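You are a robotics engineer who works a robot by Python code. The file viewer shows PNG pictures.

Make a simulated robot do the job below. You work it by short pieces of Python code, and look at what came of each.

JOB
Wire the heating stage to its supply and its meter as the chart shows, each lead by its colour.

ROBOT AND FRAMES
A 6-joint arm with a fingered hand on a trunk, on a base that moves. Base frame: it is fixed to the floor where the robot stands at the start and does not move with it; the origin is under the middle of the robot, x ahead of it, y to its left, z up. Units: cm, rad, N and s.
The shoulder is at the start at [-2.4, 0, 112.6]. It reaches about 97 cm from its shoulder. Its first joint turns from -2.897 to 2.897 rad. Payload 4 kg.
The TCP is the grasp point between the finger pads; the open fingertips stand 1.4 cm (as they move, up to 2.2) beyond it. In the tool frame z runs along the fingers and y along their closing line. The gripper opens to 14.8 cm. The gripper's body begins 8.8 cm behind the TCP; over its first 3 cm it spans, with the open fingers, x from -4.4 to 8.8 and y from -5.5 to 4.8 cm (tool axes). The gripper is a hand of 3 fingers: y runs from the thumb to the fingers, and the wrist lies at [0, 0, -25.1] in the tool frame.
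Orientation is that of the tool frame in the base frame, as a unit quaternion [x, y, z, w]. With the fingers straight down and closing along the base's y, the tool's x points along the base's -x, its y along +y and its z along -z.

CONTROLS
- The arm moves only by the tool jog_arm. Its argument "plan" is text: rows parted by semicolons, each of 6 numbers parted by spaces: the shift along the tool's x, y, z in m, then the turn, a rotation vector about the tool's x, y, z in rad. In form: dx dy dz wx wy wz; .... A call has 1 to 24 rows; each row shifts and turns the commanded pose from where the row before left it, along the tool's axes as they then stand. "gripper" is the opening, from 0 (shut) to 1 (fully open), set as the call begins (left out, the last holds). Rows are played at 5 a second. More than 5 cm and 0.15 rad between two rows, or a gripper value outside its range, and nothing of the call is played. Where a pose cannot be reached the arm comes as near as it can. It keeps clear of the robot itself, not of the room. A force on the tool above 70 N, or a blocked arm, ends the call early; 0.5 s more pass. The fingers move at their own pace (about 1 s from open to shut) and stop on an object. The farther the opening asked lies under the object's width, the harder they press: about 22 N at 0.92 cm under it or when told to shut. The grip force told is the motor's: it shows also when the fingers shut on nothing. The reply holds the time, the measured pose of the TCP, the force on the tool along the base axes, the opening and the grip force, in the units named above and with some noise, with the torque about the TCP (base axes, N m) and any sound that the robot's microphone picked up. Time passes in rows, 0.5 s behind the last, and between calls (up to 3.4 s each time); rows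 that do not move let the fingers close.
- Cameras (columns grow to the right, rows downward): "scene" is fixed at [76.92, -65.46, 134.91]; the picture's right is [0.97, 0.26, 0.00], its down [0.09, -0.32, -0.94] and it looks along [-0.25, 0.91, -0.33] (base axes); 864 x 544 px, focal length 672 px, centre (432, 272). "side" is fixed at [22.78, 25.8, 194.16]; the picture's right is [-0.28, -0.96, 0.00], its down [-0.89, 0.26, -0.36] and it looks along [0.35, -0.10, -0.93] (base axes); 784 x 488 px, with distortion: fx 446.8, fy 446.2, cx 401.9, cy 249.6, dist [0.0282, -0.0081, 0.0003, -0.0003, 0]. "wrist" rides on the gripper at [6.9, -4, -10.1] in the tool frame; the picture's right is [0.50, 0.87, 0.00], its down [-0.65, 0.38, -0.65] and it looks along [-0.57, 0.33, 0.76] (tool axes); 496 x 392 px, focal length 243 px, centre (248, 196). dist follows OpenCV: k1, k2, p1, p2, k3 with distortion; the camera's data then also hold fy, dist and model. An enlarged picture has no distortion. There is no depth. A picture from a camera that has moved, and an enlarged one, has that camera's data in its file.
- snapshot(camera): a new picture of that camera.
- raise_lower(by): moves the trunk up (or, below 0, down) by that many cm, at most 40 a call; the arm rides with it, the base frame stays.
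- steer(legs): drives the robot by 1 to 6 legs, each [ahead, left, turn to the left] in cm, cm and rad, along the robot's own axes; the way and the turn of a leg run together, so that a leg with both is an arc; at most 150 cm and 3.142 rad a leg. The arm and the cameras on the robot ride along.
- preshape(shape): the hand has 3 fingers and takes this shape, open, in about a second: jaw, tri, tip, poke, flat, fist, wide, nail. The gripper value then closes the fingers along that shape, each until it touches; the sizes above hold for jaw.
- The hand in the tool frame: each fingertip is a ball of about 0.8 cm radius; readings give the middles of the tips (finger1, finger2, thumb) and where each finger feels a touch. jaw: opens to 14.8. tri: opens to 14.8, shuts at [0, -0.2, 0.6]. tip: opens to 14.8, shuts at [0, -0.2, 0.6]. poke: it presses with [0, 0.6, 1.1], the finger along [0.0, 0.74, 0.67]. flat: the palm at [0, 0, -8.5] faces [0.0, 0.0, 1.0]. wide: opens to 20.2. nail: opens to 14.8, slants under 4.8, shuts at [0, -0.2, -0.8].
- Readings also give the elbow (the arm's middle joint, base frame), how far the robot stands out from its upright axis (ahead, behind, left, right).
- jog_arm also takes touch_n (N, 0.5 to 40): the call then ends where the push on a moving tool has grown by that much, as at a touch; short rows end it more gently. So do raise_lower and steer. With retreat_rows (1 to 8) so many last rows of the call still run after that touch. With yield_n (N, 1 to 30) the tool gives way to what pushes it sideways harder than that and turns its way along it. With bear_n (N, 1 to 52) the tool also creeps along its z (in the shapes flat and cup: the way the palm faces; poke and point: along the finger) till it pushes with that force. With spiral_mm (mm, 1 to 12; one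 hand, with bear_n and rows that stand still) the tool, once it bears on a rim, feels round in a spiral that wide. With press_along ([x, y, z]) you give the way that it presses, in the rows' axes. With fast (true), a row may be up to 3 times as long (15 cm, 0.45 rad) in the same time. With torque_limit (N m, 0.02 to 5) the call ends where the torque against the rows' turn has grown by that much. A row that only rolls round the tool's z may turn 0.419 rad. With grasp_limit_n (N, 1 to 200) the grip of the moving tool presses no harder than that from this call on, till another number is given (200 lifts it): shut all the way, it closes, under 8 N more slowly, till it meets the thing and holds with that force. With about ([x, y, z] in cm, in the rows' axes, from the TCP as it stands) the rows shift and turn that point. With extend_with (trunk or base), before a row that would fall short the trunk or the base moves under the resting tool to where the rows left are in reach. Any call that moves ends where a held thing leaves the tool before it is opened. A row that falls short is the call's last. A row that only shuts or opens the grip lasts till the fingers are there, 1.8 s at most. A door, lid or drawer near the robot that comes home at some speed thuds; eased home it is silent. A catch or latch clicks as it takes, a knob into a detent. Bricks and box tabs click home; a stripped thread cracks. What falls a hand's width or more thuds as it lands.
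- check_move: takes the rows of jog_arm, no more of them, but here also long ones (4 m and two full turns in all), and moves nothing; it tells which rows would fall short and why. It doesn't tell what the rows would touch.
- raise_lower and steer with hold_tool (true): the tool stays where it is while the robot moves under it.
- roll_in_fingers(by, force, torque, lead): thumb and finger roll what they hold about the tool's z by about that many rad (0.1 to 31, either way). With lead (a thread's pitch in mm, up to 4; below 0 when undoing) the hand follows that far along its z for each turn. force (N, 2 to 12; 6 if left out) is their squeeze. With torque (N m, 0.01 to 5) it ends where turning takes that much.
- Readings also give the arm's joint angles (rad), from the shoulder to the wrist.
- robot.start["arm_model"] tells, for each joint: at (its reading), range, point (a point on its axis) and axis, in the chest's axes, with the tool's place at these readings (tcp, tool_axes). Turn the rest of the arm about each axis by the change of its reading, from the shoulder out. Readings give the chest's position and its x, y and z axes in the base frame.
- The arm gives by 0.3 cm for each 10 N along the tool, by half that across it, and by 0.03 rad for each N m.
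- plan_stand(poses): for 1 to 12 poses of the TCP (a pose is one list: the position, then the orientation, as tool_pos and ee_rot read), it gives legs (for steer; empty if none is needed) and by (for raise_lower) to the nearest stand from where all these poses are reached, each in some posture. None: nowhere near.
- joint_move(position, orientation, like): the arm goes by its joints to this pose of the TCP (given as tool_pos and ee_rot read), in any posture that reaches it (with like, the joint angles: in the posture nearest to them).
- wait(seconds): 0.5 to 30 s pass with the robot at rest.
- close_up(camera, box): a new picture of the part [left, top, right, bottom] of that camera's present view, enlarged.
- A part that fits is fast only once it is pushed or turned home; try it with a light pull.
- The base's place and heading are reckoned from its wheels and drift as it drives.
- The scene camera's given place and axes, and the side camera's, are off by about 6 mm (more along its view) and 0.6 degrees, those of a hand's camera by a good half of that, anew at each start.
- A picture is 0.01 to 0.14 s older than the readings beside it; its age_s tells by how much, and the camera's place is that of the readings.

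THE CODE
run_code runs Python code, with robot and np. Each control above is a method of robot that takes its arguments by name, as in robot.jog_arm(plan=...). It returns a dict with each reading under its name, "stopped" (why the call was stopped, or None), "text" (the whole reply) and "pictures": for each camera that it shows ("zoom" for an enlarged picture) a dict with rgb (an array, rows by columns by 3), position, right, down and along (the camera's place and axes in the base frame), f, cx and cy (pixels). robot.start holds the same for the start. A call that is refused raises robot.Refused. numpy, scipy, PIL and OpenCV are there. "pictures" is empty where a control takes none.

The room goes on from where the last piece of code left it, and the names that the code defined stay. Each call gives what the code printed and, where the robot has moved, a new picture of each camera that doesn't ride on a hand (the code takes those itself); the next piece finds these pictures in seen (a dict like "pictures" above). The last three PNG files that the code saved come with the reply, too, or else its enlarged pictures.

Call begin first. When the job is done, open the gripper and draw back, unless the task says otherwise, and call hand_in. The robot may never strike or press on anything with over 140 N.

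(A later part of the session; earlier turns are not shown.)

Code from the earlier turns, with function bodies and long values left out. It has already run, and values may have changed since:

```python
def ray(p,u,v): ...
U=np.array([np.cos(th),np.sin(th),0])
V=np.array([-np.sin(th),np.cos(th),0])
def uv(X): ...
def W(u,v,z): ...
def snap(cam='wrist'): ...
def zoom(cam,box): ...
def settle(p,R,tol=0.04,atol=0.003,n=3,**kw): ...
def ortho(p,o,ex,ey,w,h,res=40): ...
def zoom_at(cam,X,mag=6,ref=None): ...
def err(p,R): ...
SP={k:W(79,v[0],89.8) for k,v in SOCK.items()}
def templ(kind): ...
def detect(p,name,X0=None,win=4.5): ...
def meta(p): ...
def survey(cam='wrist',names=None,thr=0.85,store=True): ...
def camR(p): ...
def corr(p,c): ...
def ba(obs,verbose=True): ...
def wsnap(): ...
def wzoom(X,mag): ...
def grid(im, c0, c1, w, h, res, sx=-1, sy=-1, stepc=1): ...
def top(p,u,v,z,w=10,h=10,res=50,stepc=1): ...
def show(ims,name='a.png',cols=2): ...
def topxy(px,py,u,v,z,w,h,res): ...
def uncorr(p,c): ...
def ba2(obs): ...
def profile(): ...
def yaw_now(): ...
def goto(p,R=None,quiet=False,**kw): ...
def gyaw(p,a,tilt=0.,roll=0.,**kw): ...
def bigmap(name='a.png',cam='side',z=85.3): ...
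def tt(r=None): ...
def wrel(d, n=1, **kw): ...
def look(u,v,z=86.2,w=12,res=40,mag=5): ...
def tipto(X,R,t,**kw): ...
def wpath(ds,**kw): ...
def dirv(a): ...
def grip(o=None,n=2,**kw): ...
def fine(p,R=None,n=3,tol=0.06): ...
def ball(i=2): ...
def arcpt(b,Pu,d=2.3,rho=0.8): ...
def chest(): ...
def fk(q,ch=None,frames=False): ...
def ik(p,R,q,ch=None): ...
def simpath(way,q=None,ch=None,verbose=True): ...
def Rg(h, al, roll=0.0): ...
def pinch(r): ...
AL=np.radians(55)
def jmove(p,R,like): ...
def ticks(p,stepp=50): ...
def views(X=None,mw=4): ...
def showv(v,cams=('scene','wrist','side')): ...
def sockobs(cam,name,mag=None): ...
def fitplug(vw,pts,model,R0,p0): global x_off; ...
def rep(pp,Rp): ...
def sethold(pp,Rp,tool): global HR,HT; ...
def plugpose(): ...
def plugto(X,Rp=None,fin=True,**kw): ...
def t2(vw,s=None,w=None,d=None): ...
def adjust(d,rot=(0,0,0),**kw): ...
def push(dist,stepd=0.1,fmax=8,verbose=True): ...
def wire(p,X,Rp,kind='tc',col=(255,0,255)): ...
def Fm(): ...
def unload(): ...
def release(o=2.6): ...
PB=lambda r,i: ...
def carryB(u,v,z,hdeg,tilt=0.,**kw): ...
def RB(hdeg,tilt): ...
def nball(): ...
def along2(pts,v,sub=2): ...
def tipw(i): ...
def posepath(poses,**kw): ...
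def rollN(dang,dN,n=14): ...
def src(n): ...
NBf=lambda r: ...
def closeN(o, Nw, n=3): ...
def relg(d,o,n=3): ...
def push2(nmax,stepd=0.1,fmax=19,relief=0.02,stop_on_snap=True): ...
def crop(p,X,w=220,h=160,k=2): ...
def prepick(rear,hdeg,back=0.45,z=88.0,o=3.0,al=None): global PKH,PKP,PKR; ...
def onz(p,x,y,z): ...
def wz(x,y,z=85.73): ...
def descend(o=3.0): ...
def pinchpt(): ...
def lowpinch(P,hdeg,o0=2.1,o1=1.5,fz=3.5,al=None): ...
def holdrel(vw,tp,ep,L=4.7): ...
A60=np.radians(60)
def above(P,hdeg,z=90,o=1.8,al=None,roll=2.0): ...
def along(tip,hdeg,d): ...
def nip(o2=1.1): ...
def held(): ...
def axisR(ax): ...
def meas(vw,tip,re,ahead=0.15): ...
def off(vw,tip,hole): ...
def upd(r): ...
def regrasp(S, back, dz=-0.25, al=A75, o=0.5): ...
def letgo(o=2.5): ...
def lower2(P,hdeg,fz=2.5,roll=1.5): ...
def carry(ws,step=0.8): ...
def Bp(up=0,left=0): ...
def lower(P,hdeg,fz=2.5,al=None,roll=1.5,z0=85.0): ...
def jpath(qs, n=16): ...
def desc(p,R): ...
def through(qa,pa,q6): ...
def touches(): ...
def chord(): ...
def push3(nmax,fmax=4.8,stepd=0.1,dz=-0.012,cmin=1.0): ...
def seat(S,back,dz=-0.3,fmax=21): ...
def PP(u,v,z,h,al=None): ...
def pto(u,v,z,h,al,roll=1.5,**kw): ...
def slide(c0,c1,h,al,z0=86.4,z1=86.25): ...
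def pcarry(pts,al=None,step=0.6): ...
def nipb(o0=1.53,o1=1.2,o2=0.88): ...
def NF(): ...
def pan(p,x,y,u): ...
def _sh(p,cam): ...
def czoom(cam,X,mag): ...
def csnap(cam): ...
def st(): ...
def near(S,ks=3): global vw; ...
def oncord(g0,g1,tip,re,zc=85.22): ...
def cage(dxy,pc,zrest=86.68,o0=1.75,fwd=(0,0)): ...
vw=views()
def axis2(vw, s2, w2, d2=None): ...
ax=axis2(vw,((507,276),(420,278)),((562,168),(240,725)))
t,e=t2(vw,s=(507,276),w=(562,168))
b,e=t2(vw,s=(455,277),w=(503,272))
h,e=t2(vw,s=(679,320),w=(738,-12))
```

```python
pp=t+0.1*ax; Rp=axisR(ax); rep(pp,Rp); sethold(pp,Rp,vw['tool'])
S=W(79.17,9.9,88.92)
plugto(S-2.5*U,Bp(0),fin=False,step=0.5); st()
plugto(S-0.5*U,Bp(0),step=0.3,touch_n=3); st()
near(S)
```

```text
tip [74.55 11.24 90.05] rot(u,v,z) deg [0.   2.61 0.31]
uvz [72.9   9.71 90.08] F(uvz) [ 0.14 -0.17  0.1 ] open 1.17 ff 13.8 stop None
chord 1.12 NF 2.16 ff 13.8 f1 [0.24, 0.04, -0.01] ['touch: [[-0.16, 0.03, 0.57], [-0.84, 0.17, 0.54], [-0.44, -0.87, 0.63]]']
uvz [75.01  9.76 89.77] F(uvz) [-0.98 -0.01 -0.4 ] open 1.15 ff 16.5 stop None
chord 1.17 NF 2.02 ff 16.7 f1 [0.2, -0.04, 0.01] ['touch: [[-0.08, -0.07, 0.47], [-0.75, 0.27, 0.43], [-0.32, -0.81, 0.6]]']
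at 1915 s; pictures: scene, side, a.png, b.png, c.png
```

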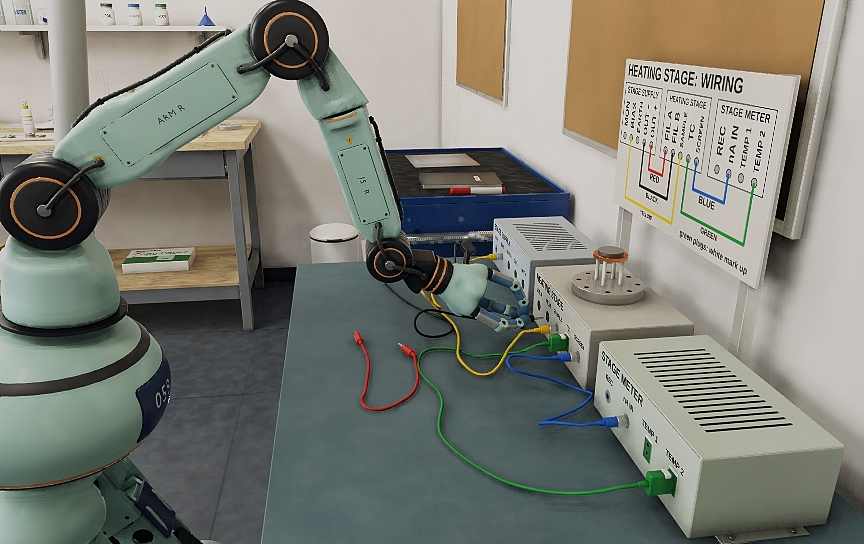

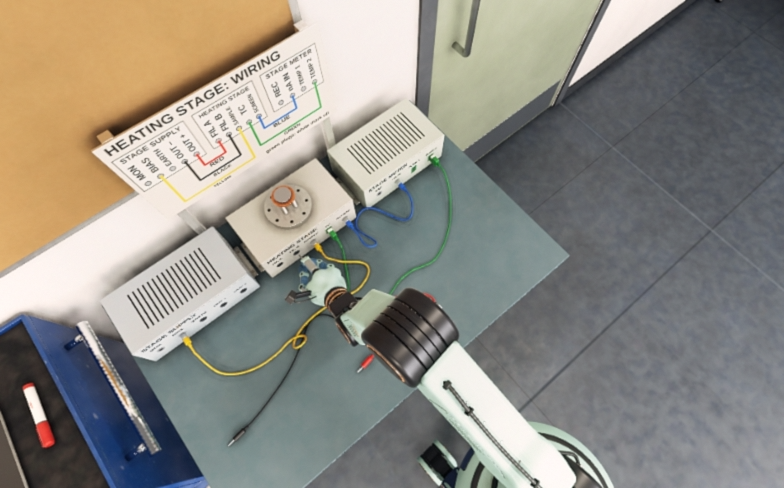

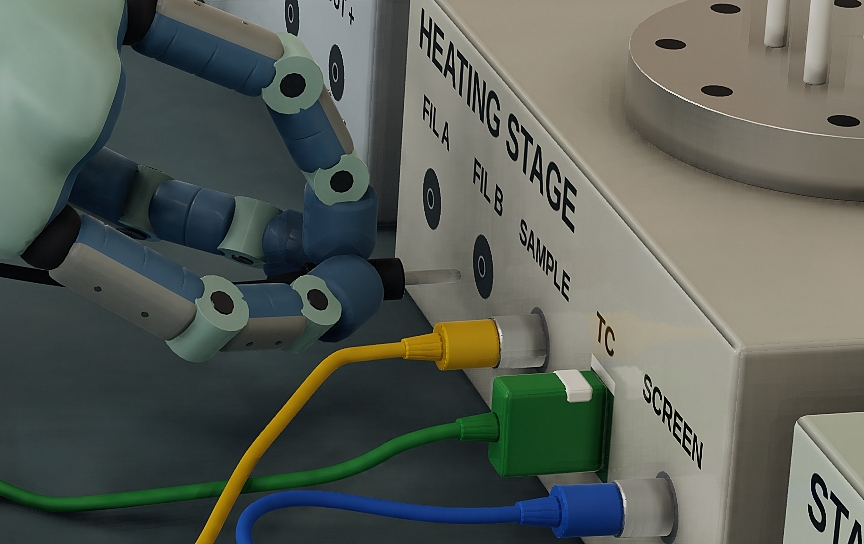

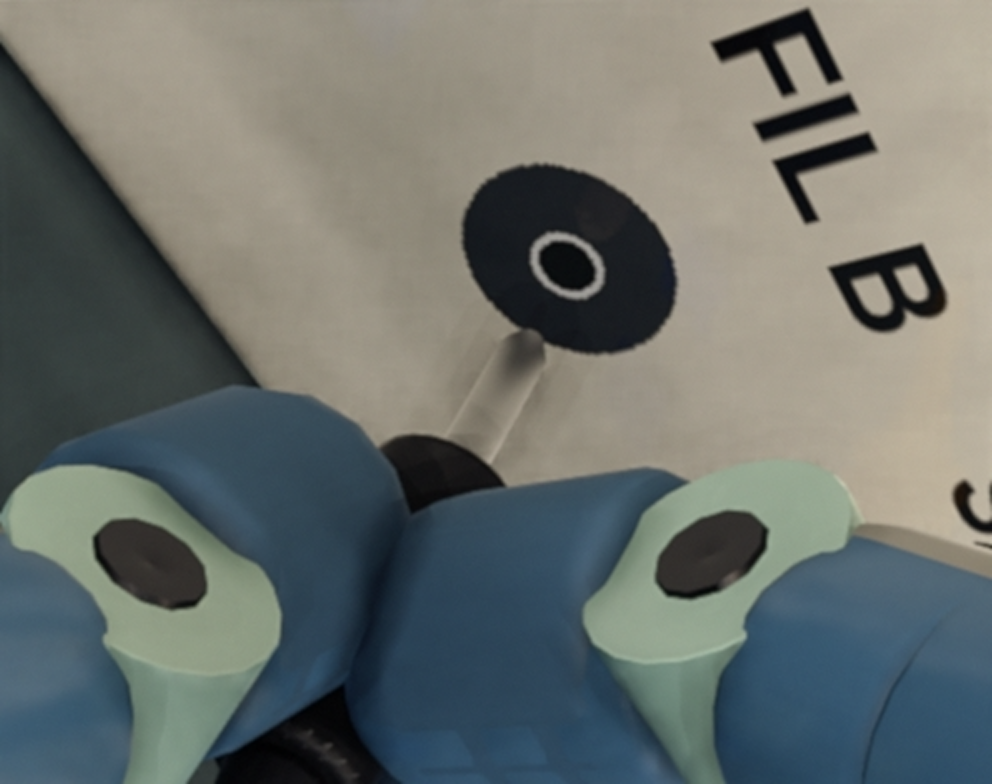

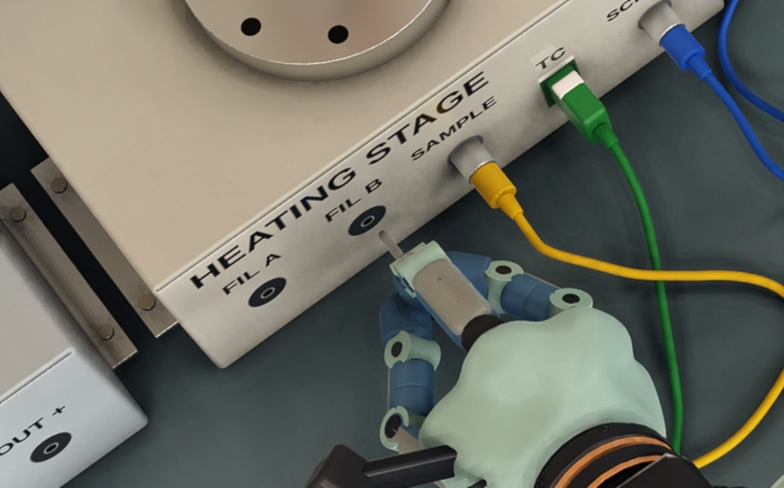

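```python
d=off(vw,dict(s=(456,276),w=(525,347)),dict(s=(481,266),w=(567,265)))
d3=off(vw,dict(s=(456,276),w=(525,347),d=(384,235)),dict(s=(481,266),w=(567,265),d=(367,220)))
ax=axis2(vw,((456,276),(404,278)),((525,347),(472,447)))
wrel((d[0]-0.3,d[1],d[2]),2); st()
near(S)
```

```text
tip [78.39  9.78 88.77] hole [79.16  9.95 88.95] off [0.77 0.17 0.18]
tip [78.36  9.79 88.76] hole [79.18  9.96 88.95] off [0.82 0.17 0.18]
axis yaw 0.4 pitch -1.8
chord 1.17 NF 2.02 ff 16.4 f1 [0.2, -0.04, 0.01] ['touch: [[-0.15, -0.07, 0.44], [-0.85, 0.26, 0.51], [-0.29, -0.76, 0.61]]']
at 1916 s; pictures: scene, side, a.png, b.png, c.png
```

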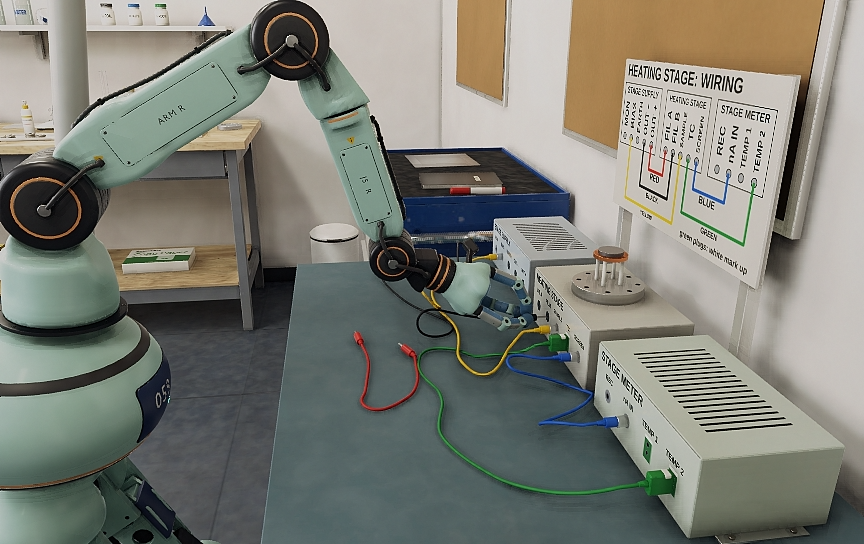

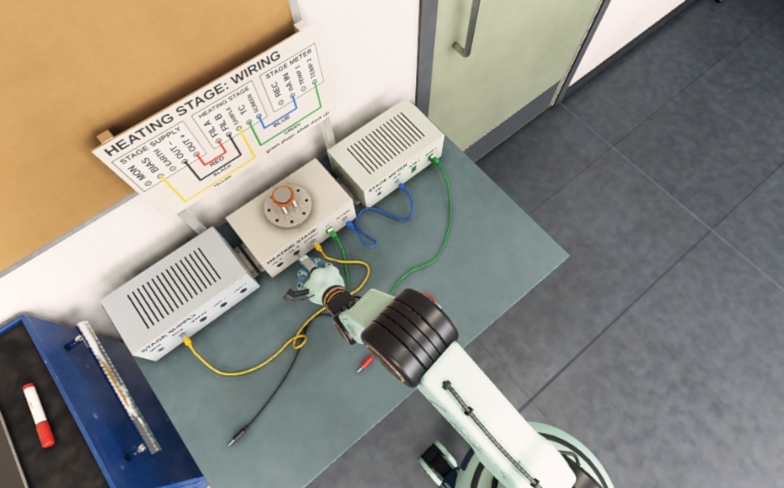

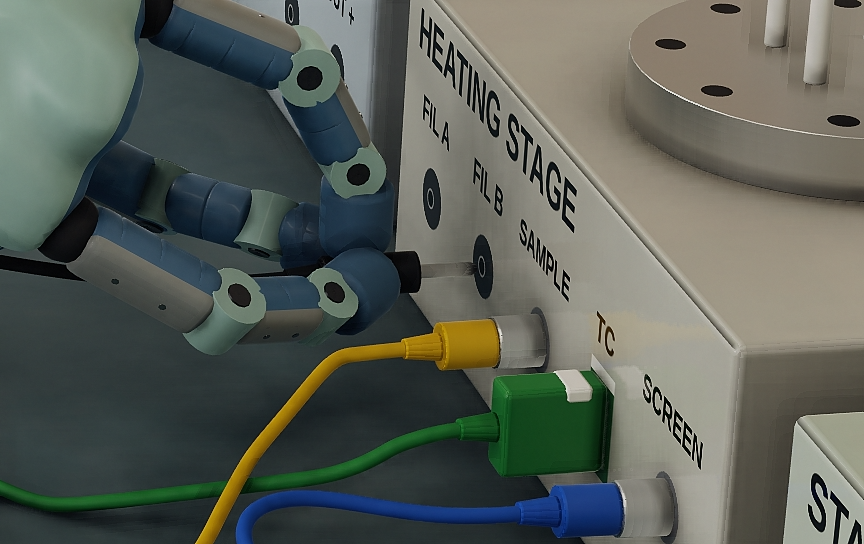

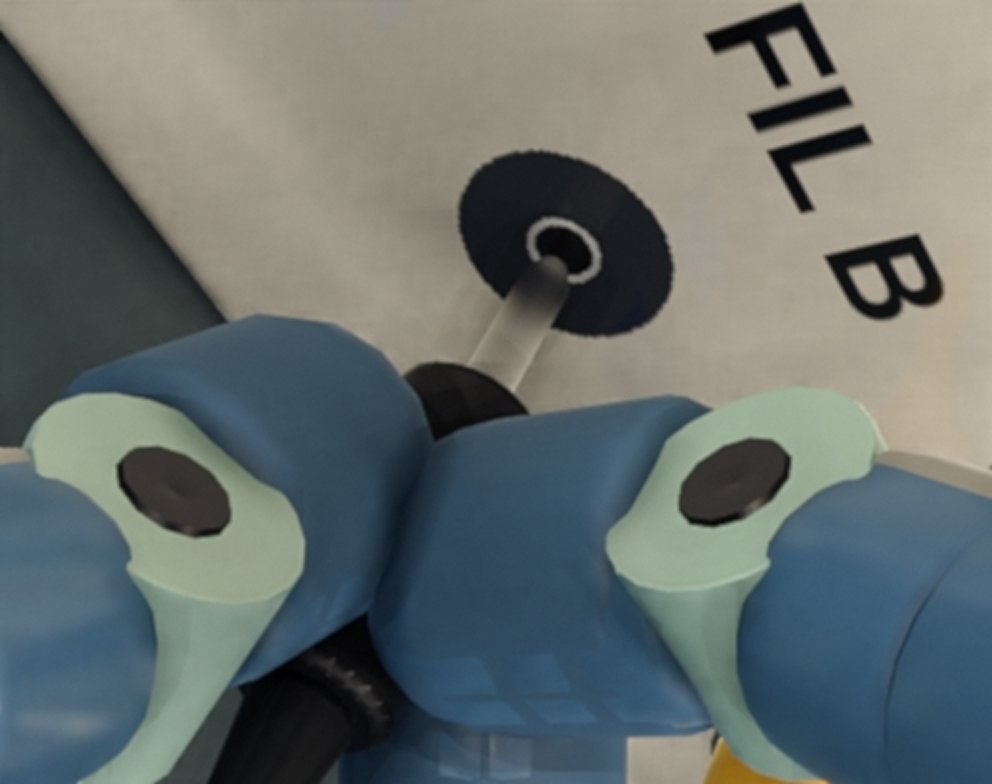

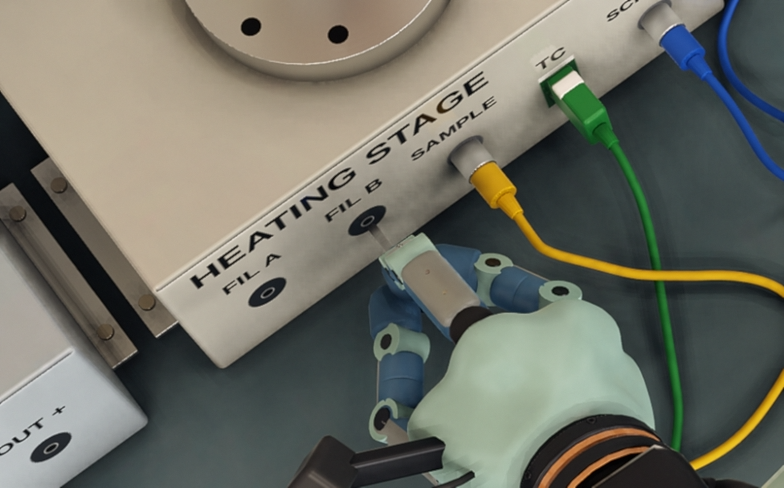

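```python
d=off(vw,dict(s=(473,269),w=(549,274)),dict(s=(481,266),w=(564,250)))
wrel((0.1,d[1],d[2]),1)
F,hd=push2(20,0.1,9,relief=0.025); st()
near(S)
```

```text
tip [78.95 10.   88.85] hole [79.18 10.03 88.91] off [0.24 0.03 0.06]
[79.21 10.04 89.29] F [ 0.21 -0.02 -0.09] ff 16.8  
[79.29  9.98 89.3 ] F [-0.08  0.09 -0.01] ff 15.3  
[79.5  10.17 89.16] F [ 0.08 -0.47 -0.63] ff 11.4  
[79.46 10.06 89.03] F [-0.28 -0.02 -0.31] ff 13.2  
[79.6  10.01 89.11] F [-0.68  0.41 -0.31] ff 13.3  
[79.68  9.94 89.14] F [-1.66 -0.26 -0.24] ff 15.9  
[79.86 10.12 89.16] F [-2.66 -0.1  -0.14] ff 16.5  
[79.86 10.12 89.16] F [-2.1  -0.02  0.49] ff 15.9  
[79.9  10.1  89.18] F [-3.4  -0.08 -0.13] ff 16.3  
[80.17  9.96 89.28] F [-2.69  0.    0.21] ff 16.1  
[80.2   9.97 89.26] F [-2.94  0.31  0.33] ff 15.9  
[80.26 10.02 89.23] F [-3.1  -1.06  0.4 ] ff 15.3  
[80.35  9.94 89.25] F [-3.14 -1.16 -0.11] ff 16.5  
[80.38 10.03 89.14] F [-3.87 -0.31  0.34] ff 14.8  
[80.38 10.03 89.14] F [-4.31 -0.43  0.1 ] ff 14.3  
[80.38  9.91 89.09] F [-5.92  0.11  0.25] ff 10.6  
[80.65  9.9  89.3 ] F [-6.59 -0.21  0.84] ff 10.0  
[80.66  9.89 89.28] F [-6.7   0.64  1.98] ff 9.6  
[81.11 10.05 89.45] F [-2.06  0.53  3.55] ff 5.7  
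[81.12 10.   89.51] F [-1.8   0.6   2.81] ff 1.0  
chord 0.99 NF 1.71 ff 1.0 f1 [0.7, 0.28, 0.44] ['touch: [-, [-0.38, 0.15, 1.15], [-0.33, -0.72, 0.67]]']
at 1939 s; pictures: scene, side, a.png, b.png, c.png
```

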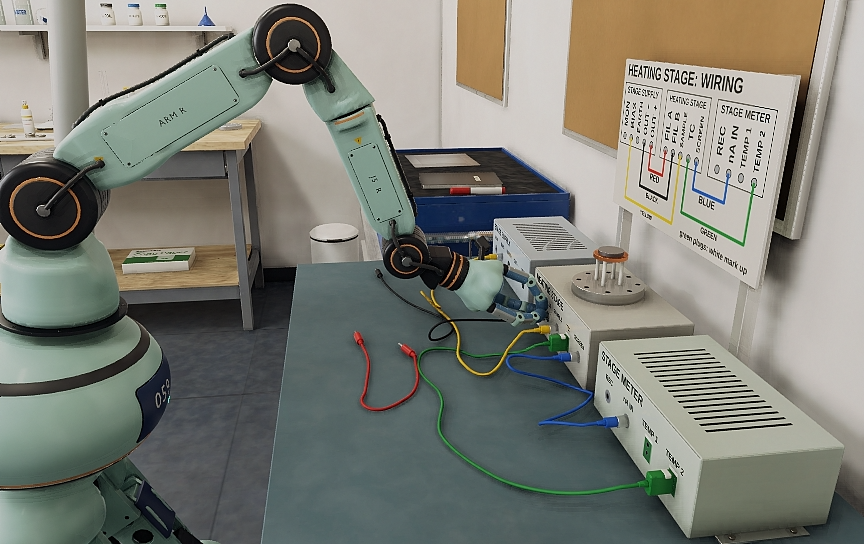

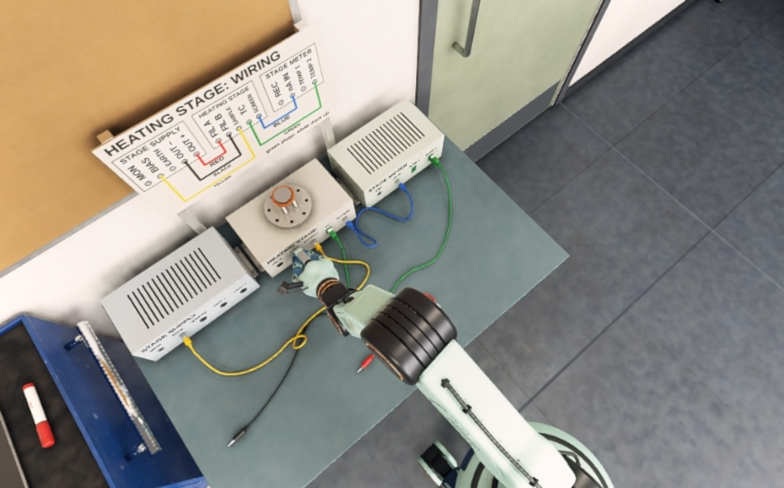

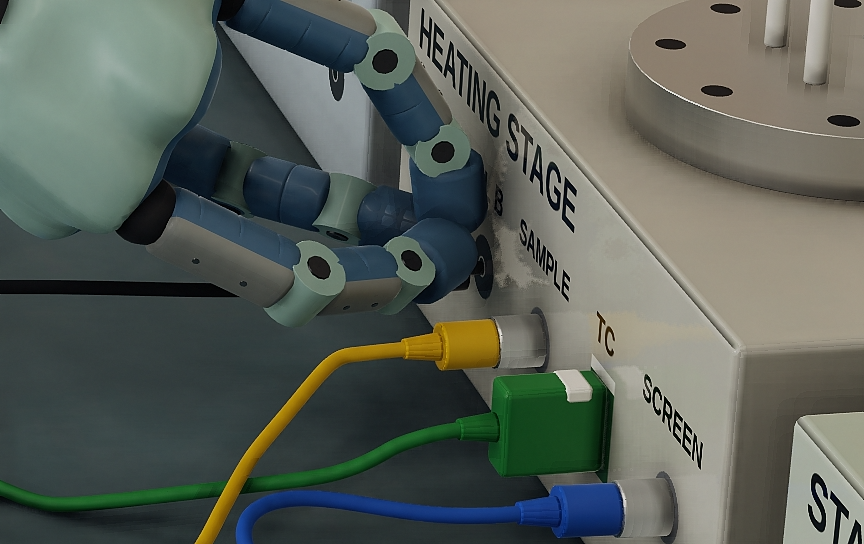

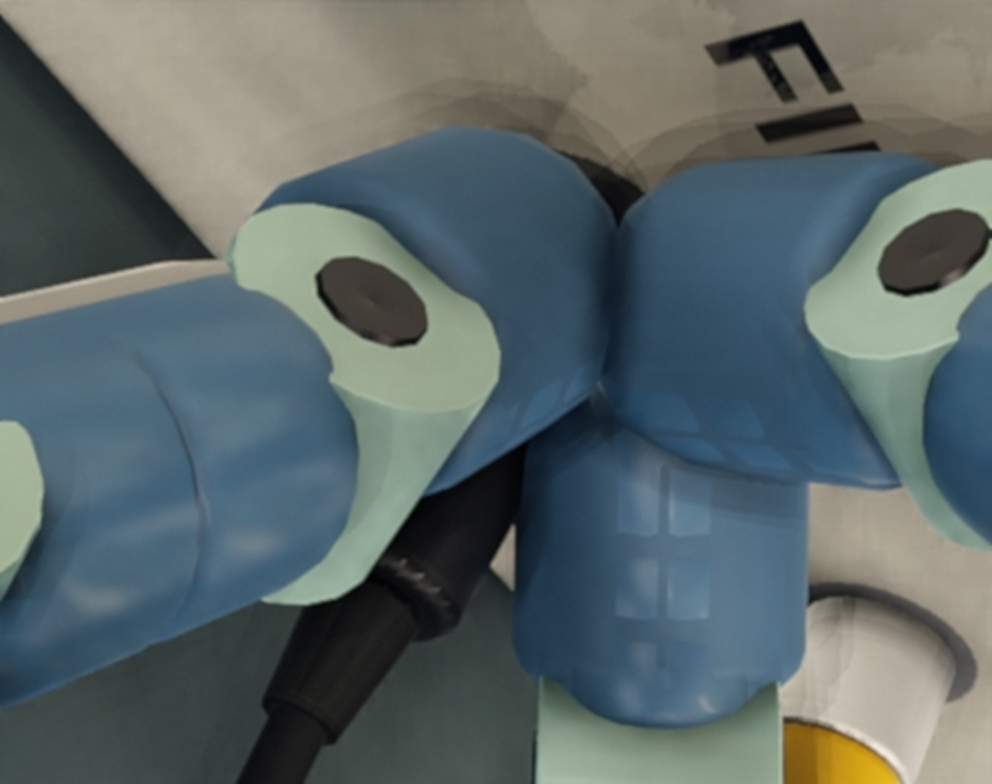

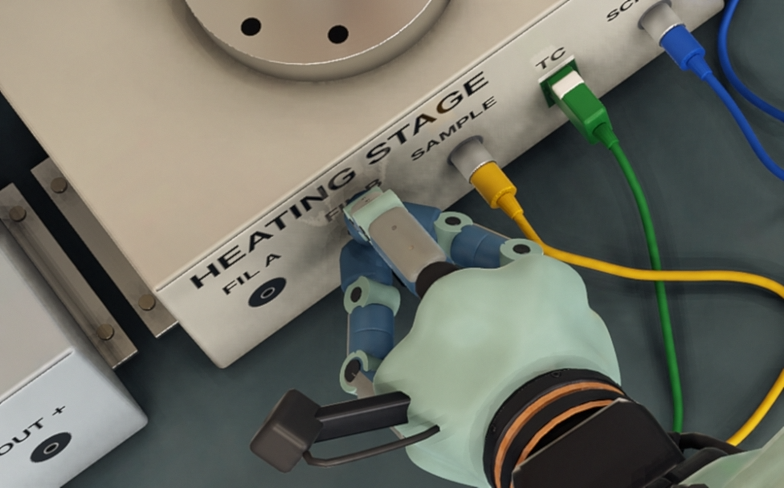

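```python
relg((-0.7,0,0.1),1.7,2); relg((-0.8,0,0),2.4,2); st()
near(S)
```

```text
uvz [76.69  9.83 90.49] F [-0.22 -0.01 -0.9 ] | wrist_torque: [-0.02, -0.02, -0.03] | opening: 1.79 | finger_force: 0.1 | fingertips: [[1.38, 0.83, 0.64], [-1.45, 0.8, 0.61], [0.06, -1.71, 0.64]]
    [array([78.  ,  9.76, 91.62]), array([76.83,  8.45, 89.4 ]), array([76.89, 11.38, 89.54])]
uvz [75.84  9.77 90.41] F [ 0.64 -1.04 -0.2 ] | wrist_torque: [-0.03, 0.03, 0.02] | opening: 2.38 | finger_force: 0.1 | fingertips: [[1.7, 0.95, 0.62], [-1.8, 0.99, 0.53], [0.01, -2.01, 0.61]]
    [array([77.29,  9.74, 91.85]), array([75.81,  8.05, 89.16]), array([75.94, 11.55, 89.3 ])]
chord 0.00 NF 3.50 ff 0.1 f1 [1.7, 0.95, 0.62] []
at 1940 s; pictures: scene, side, a.png, b.png, c.png
```

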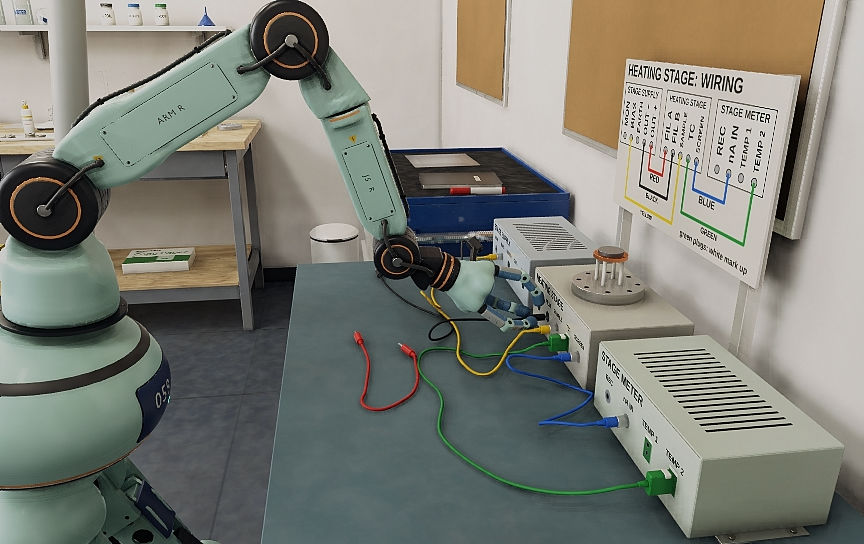

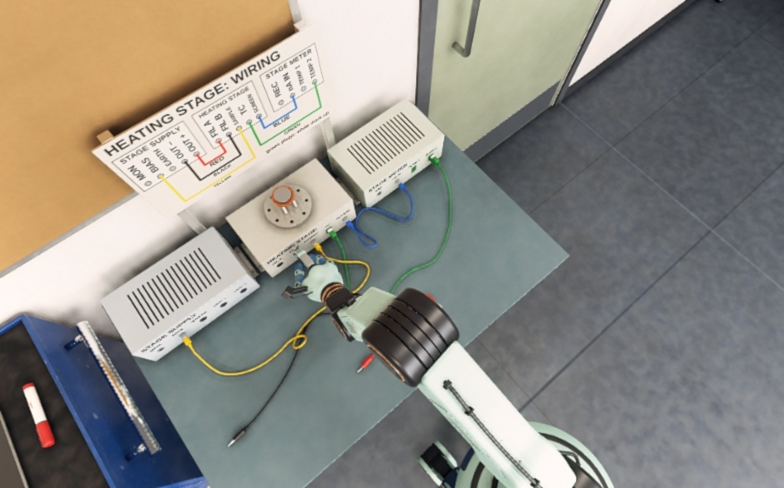

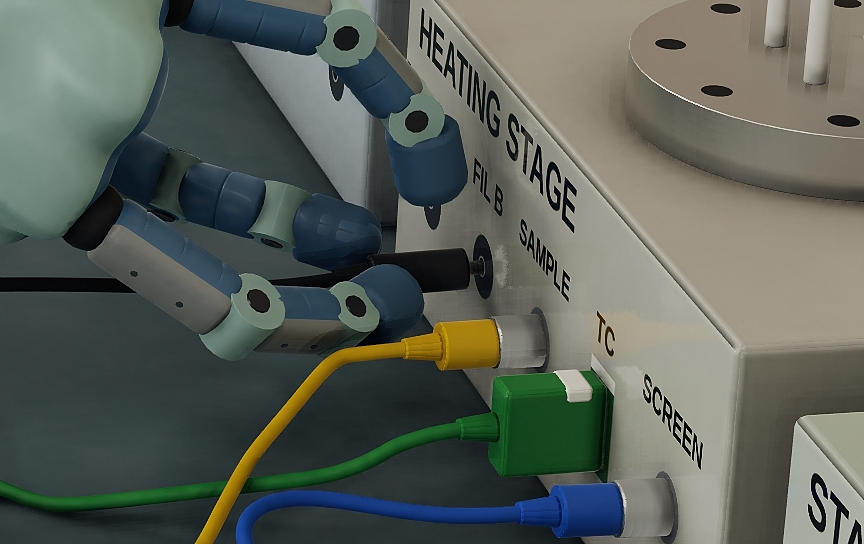

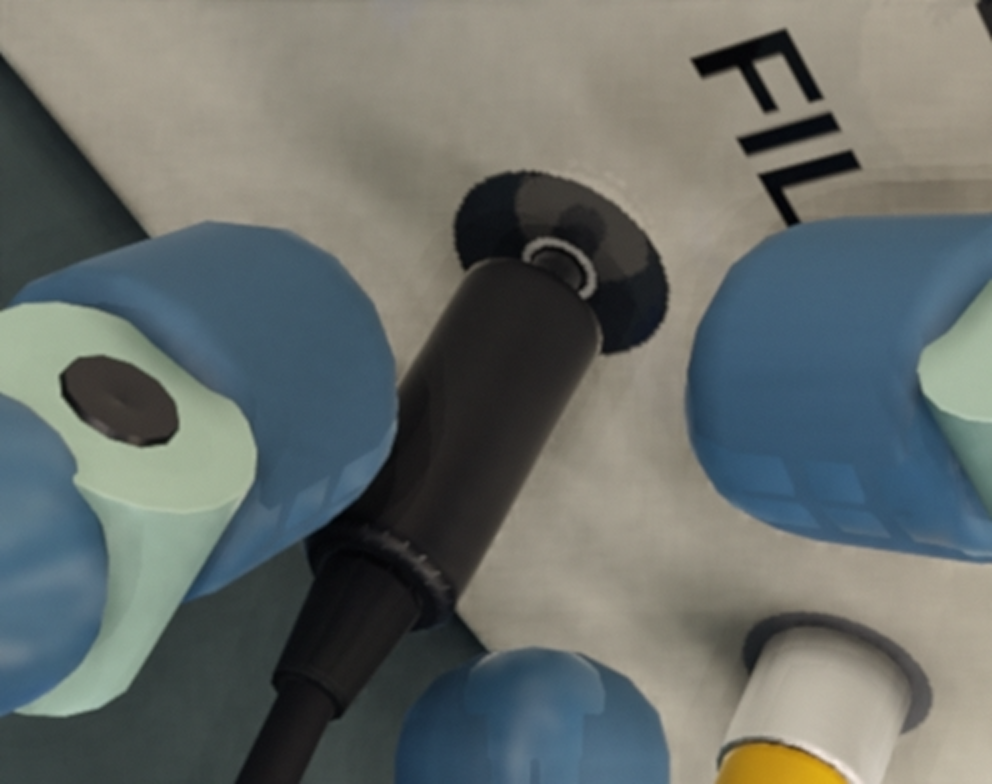

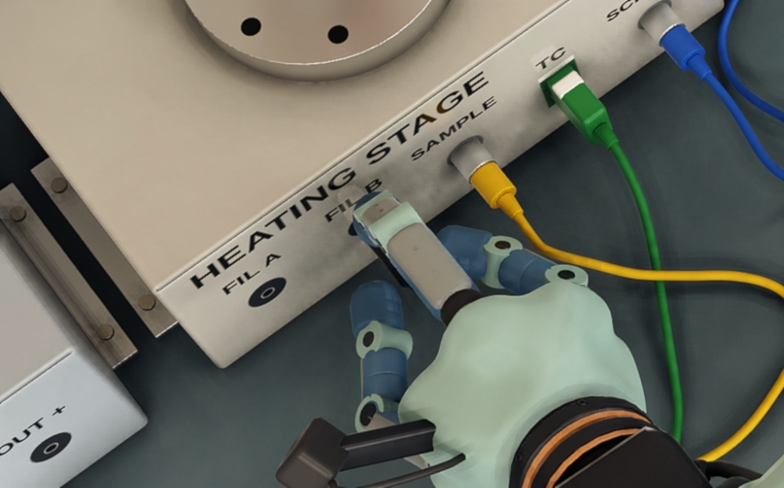

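```python
S2=W(79.17,9.88,88.9)
regrasp(S2,2.55,dz=-0.33); st()
grip(0.15,3); st()
near(S)
```

```text
uvz [76.25  9.9  89.47] F [0.   0.76 0.4 ] | wrist_torque: [0.01, 0.02, 0.01] | opening: 2.38 | finger_force: 0.0 | fingertips: [[1.7, 0.95, 0.62], [-1.8, 0.99, 0.53], [0.01, -2.01, 0.61]]
[array([77.38,  9.94, 91.17]), array([76.48,  8.14, 88.31]), array([76.55, 11.64, 88.34])]
   !!! stopped in row 3: the held thing left the tool; the commanded pose is now the measured one
uvz [76.28  9.9  89.44] F [ 0.32 -0.03 -0.5 ] | wrist_torque: [-0.02, -0.04, 0.02] | opening: 1.37 | finger_force: 14.3 | fingertips: [[0.74, 0.4, 0.24], [-1.03, 0.61, 0.42], [-0.03, -1.19, 0.55]] | touch: [[0.34, 0.11, 0.36], [-0.66, 0.25, 0.35], [-0.15, -0.73, 0.38]]
[array([76.74,  9.93, 90.18]), array([76.53,  8.85, 88.76]), array([76.63, 10.91, 88.69])]
chord 1.11 NF 2.06 ff 14.3 f1 [0.74, 0.4, 0.24] ['touch: [[0.34, 0.11, 0.36], [-0.66, 0.25, 0.35], [-0.15, -0.73, 0.38]]']
chord 1.24 NF 2.09 ff 15.4 f1 [0.74, 0.4, 0.24] ['touch: [[0.32, 0.07, 0.53], [-0.68, 0.31, 0.34], [-0.01, -0.73, 0.41]]']
at 1953 s; pictures: scene, side, a.png, b.png, c.png
```

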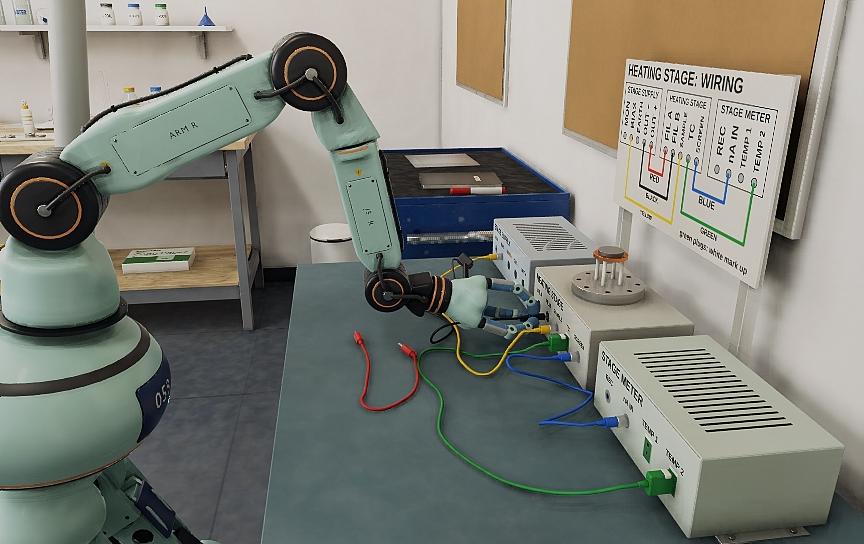

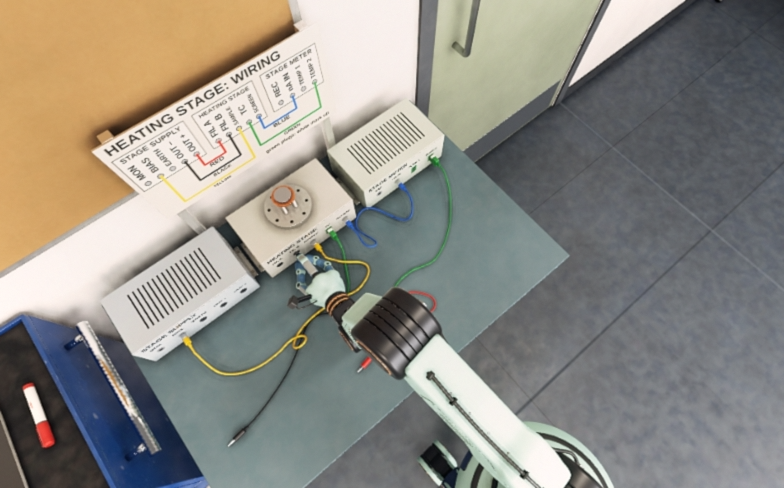

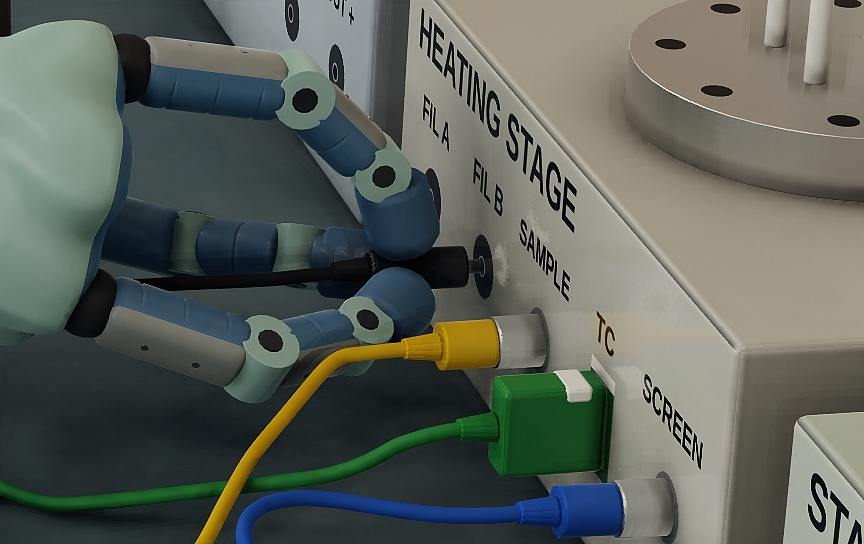

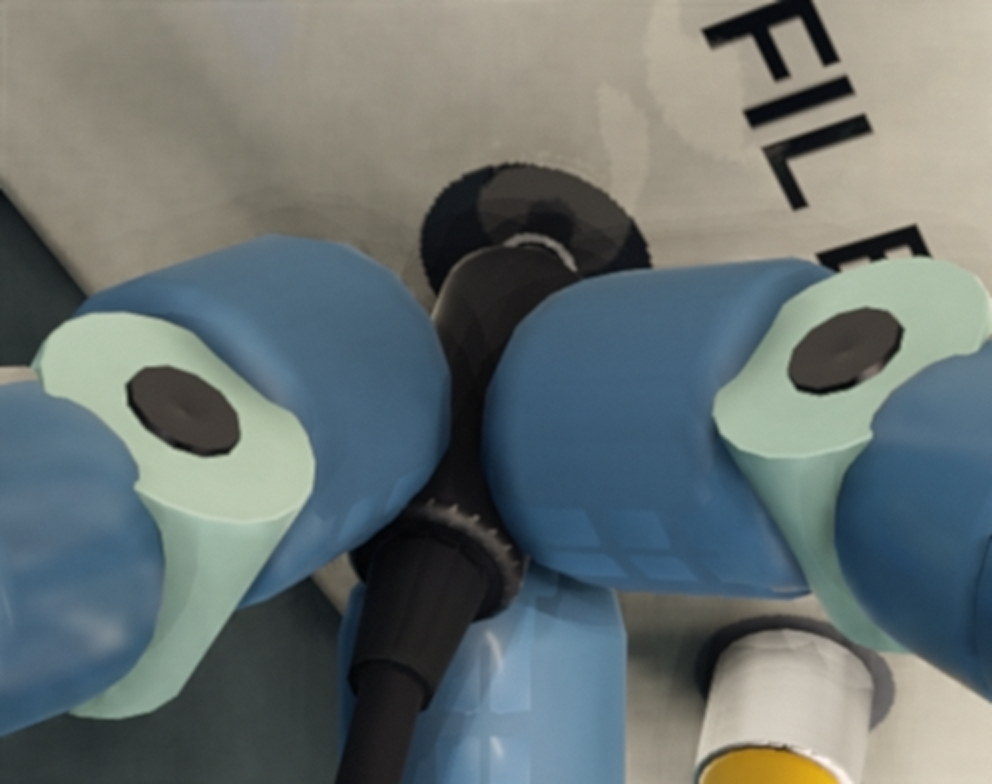

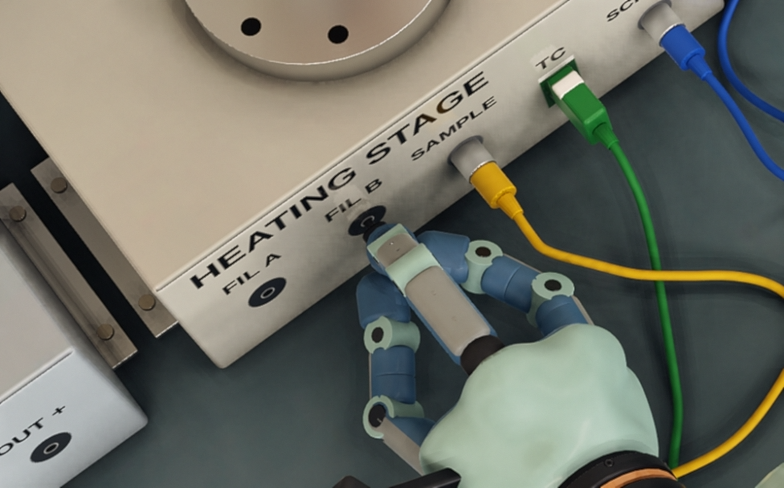

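```python
F,hd=push2(18,0.1,16,relief=0.025,stop_on_snap=False); st()
near(S)
```

```text
[80.15 10.13 89.21] F [-1.94  0.07  0.02] ff 19.8  
[80.17 10.07 89.26] F [-4.05  0.13  0.2 ] ff 22.0  
[80.18 10.1  89.26] F [-5.19 -0.48 -0.01] ff 22.0  
[80.21 10.07 89.23] F [-7.11  0.06  0.47] ff 21.5  
[80.23 10.05 89.21] F [-7.98 -0.13  0.21] ff 22.4  
[80.26 10.06 89.22] F [-9.34 -0.53  0.03] ff 22.1  
[80.29 10.07 89.21] F [-11.26  -0.82  -0.12] ff 22.6  
[80.47 10.08 89.31] F [-12.44   0.56  -0.18] ff 22.0  
[80.6  10.15 89.26] F [-8.87  0.19  0.39] ff 22.4  
   *** heard: snap
[80.62 10.1  89.37] F [-9.73  0.66  0.13] ff 22.7 ['heard: snap'] 
[80.69 10.12 89.36] F [-10.34   0.05  -0.29] ff 21.6  
[80.77 10.12 89.21] F [-11.37  -0.74  -0.25] ff 22.0  
[80.78 10.11 89.19] F [-13.34  -0.79   0.11] ff 22.3  
[80.79 10.12 89.18] F [-15.49  -0.32   0.2 ] ff 22.6  
[80.83 10.17 89.36] F [-16.82  -0.63   0.14] ff 22.0  
chord 1.20 NF 2.06 ff 22.0 f1 [0.59, 0.41, 0.17] ['touch: [[0.31, 0.1, 0.58], [-0.75, 0.24, 0.4], [-0.12, -0.78, 0.41]]']
at 1971 s; pictures: scene, side, a.png, b.png, c.png
```

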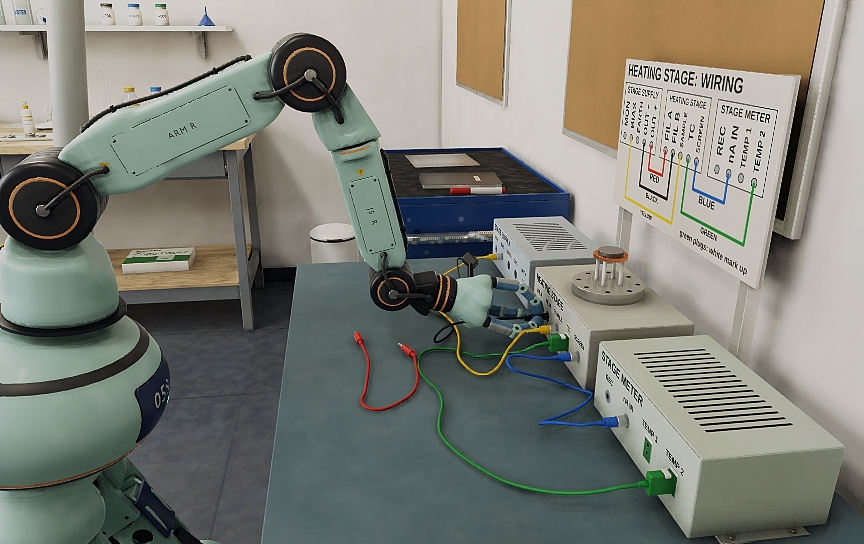

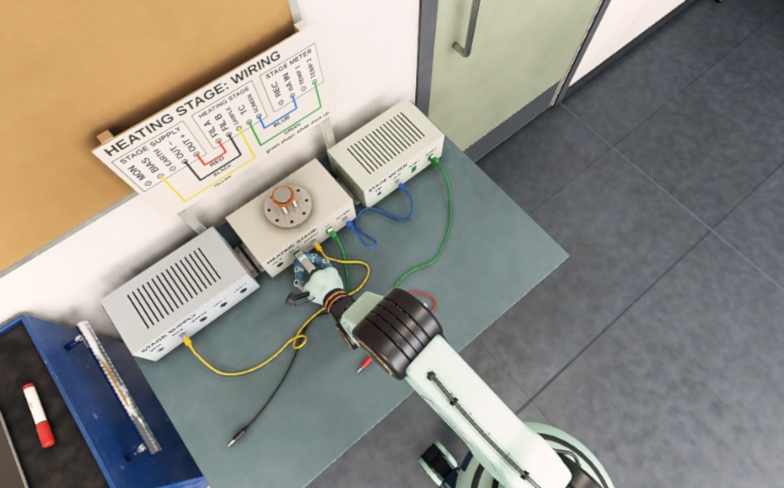

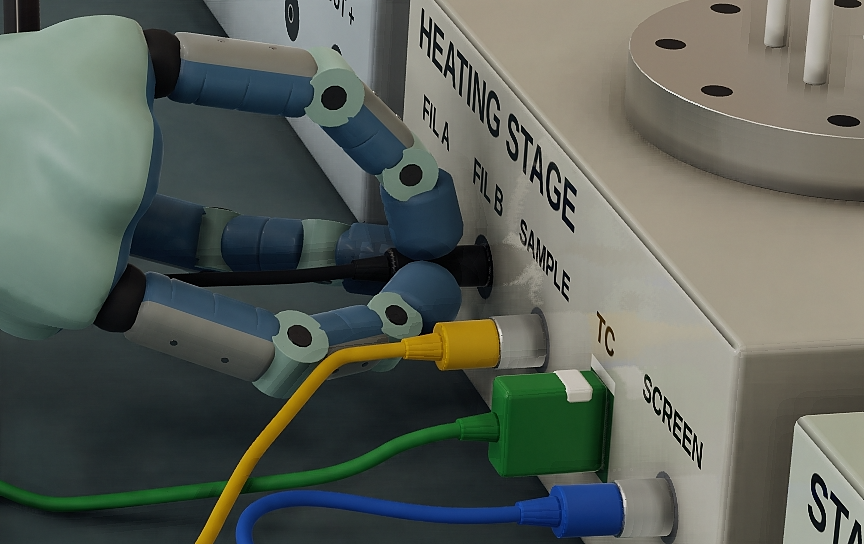

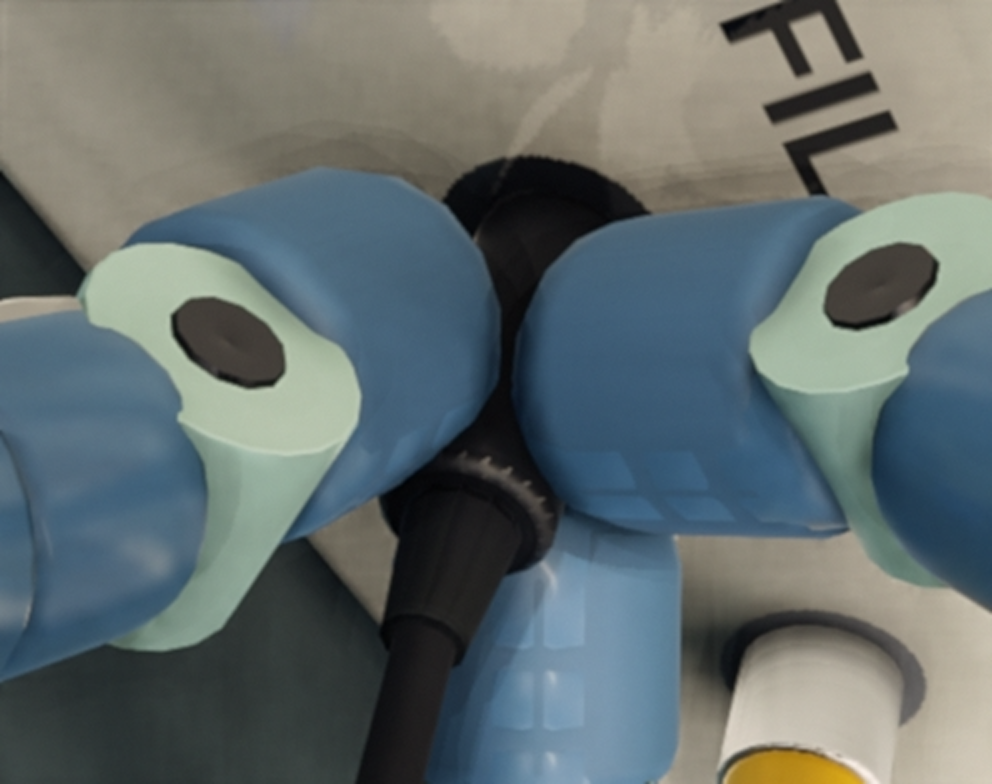

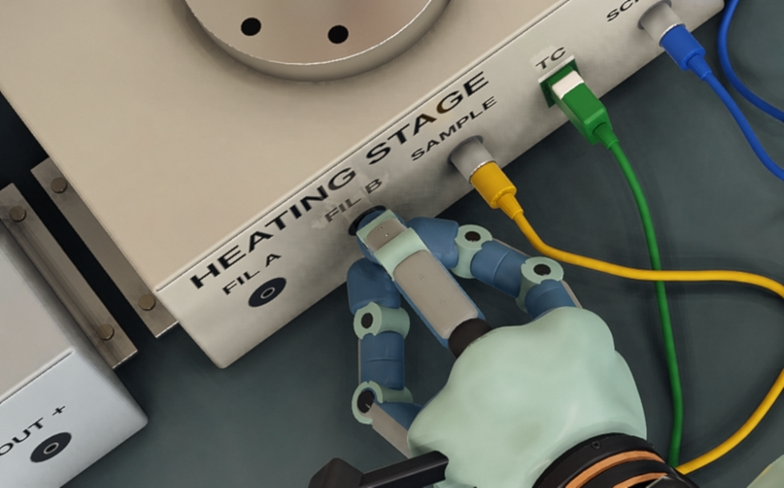

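```python
letgo(2.3)
pto(66,16,97,0,AL,step=1.0)
pto(58,30,100,30,AL,step=1.5)
show([crop(czoom('scene',S-1.5*U,6),S-1.5*U,130,90,3)],'b.png',1)
bigmap('a.png')
```

```text
unloaded [-1.57 -2.23 -0.02]
uvz [76.92  9.91 89.4 ] F [-0.42 -0.47  0.03] | wrist_torque: [0.03, 0.02, -0.01] | opening: 2.24 | finger_force: 0.1 | fingertips: [[1.31, 0.69, 0.42], [-1.54, 0.77, 0.5], [-0.09, -1.71, 0.57]]
uvz [71.87  9.88 97.02] F [-0.96  0.3  -0.7 ] | wrist_torque: [-0.01, 0.01, 0.01] | opening: 2.24 | finger_force: 0.1 | fingertips: [[1.61, 0.88, 0.61], [-1.6, 0.91, 0.46], [0.08, -1.9, 0.6]]
   pinch [66.07 16.05 97.08] F [-0.11 -0.5   0.6 ] []
   pinch [58.25 30.05 99.83] F [-0.41  0.83  0.6 ] []
at 1987 s; pictures: scene, side, b.png, a.png
```

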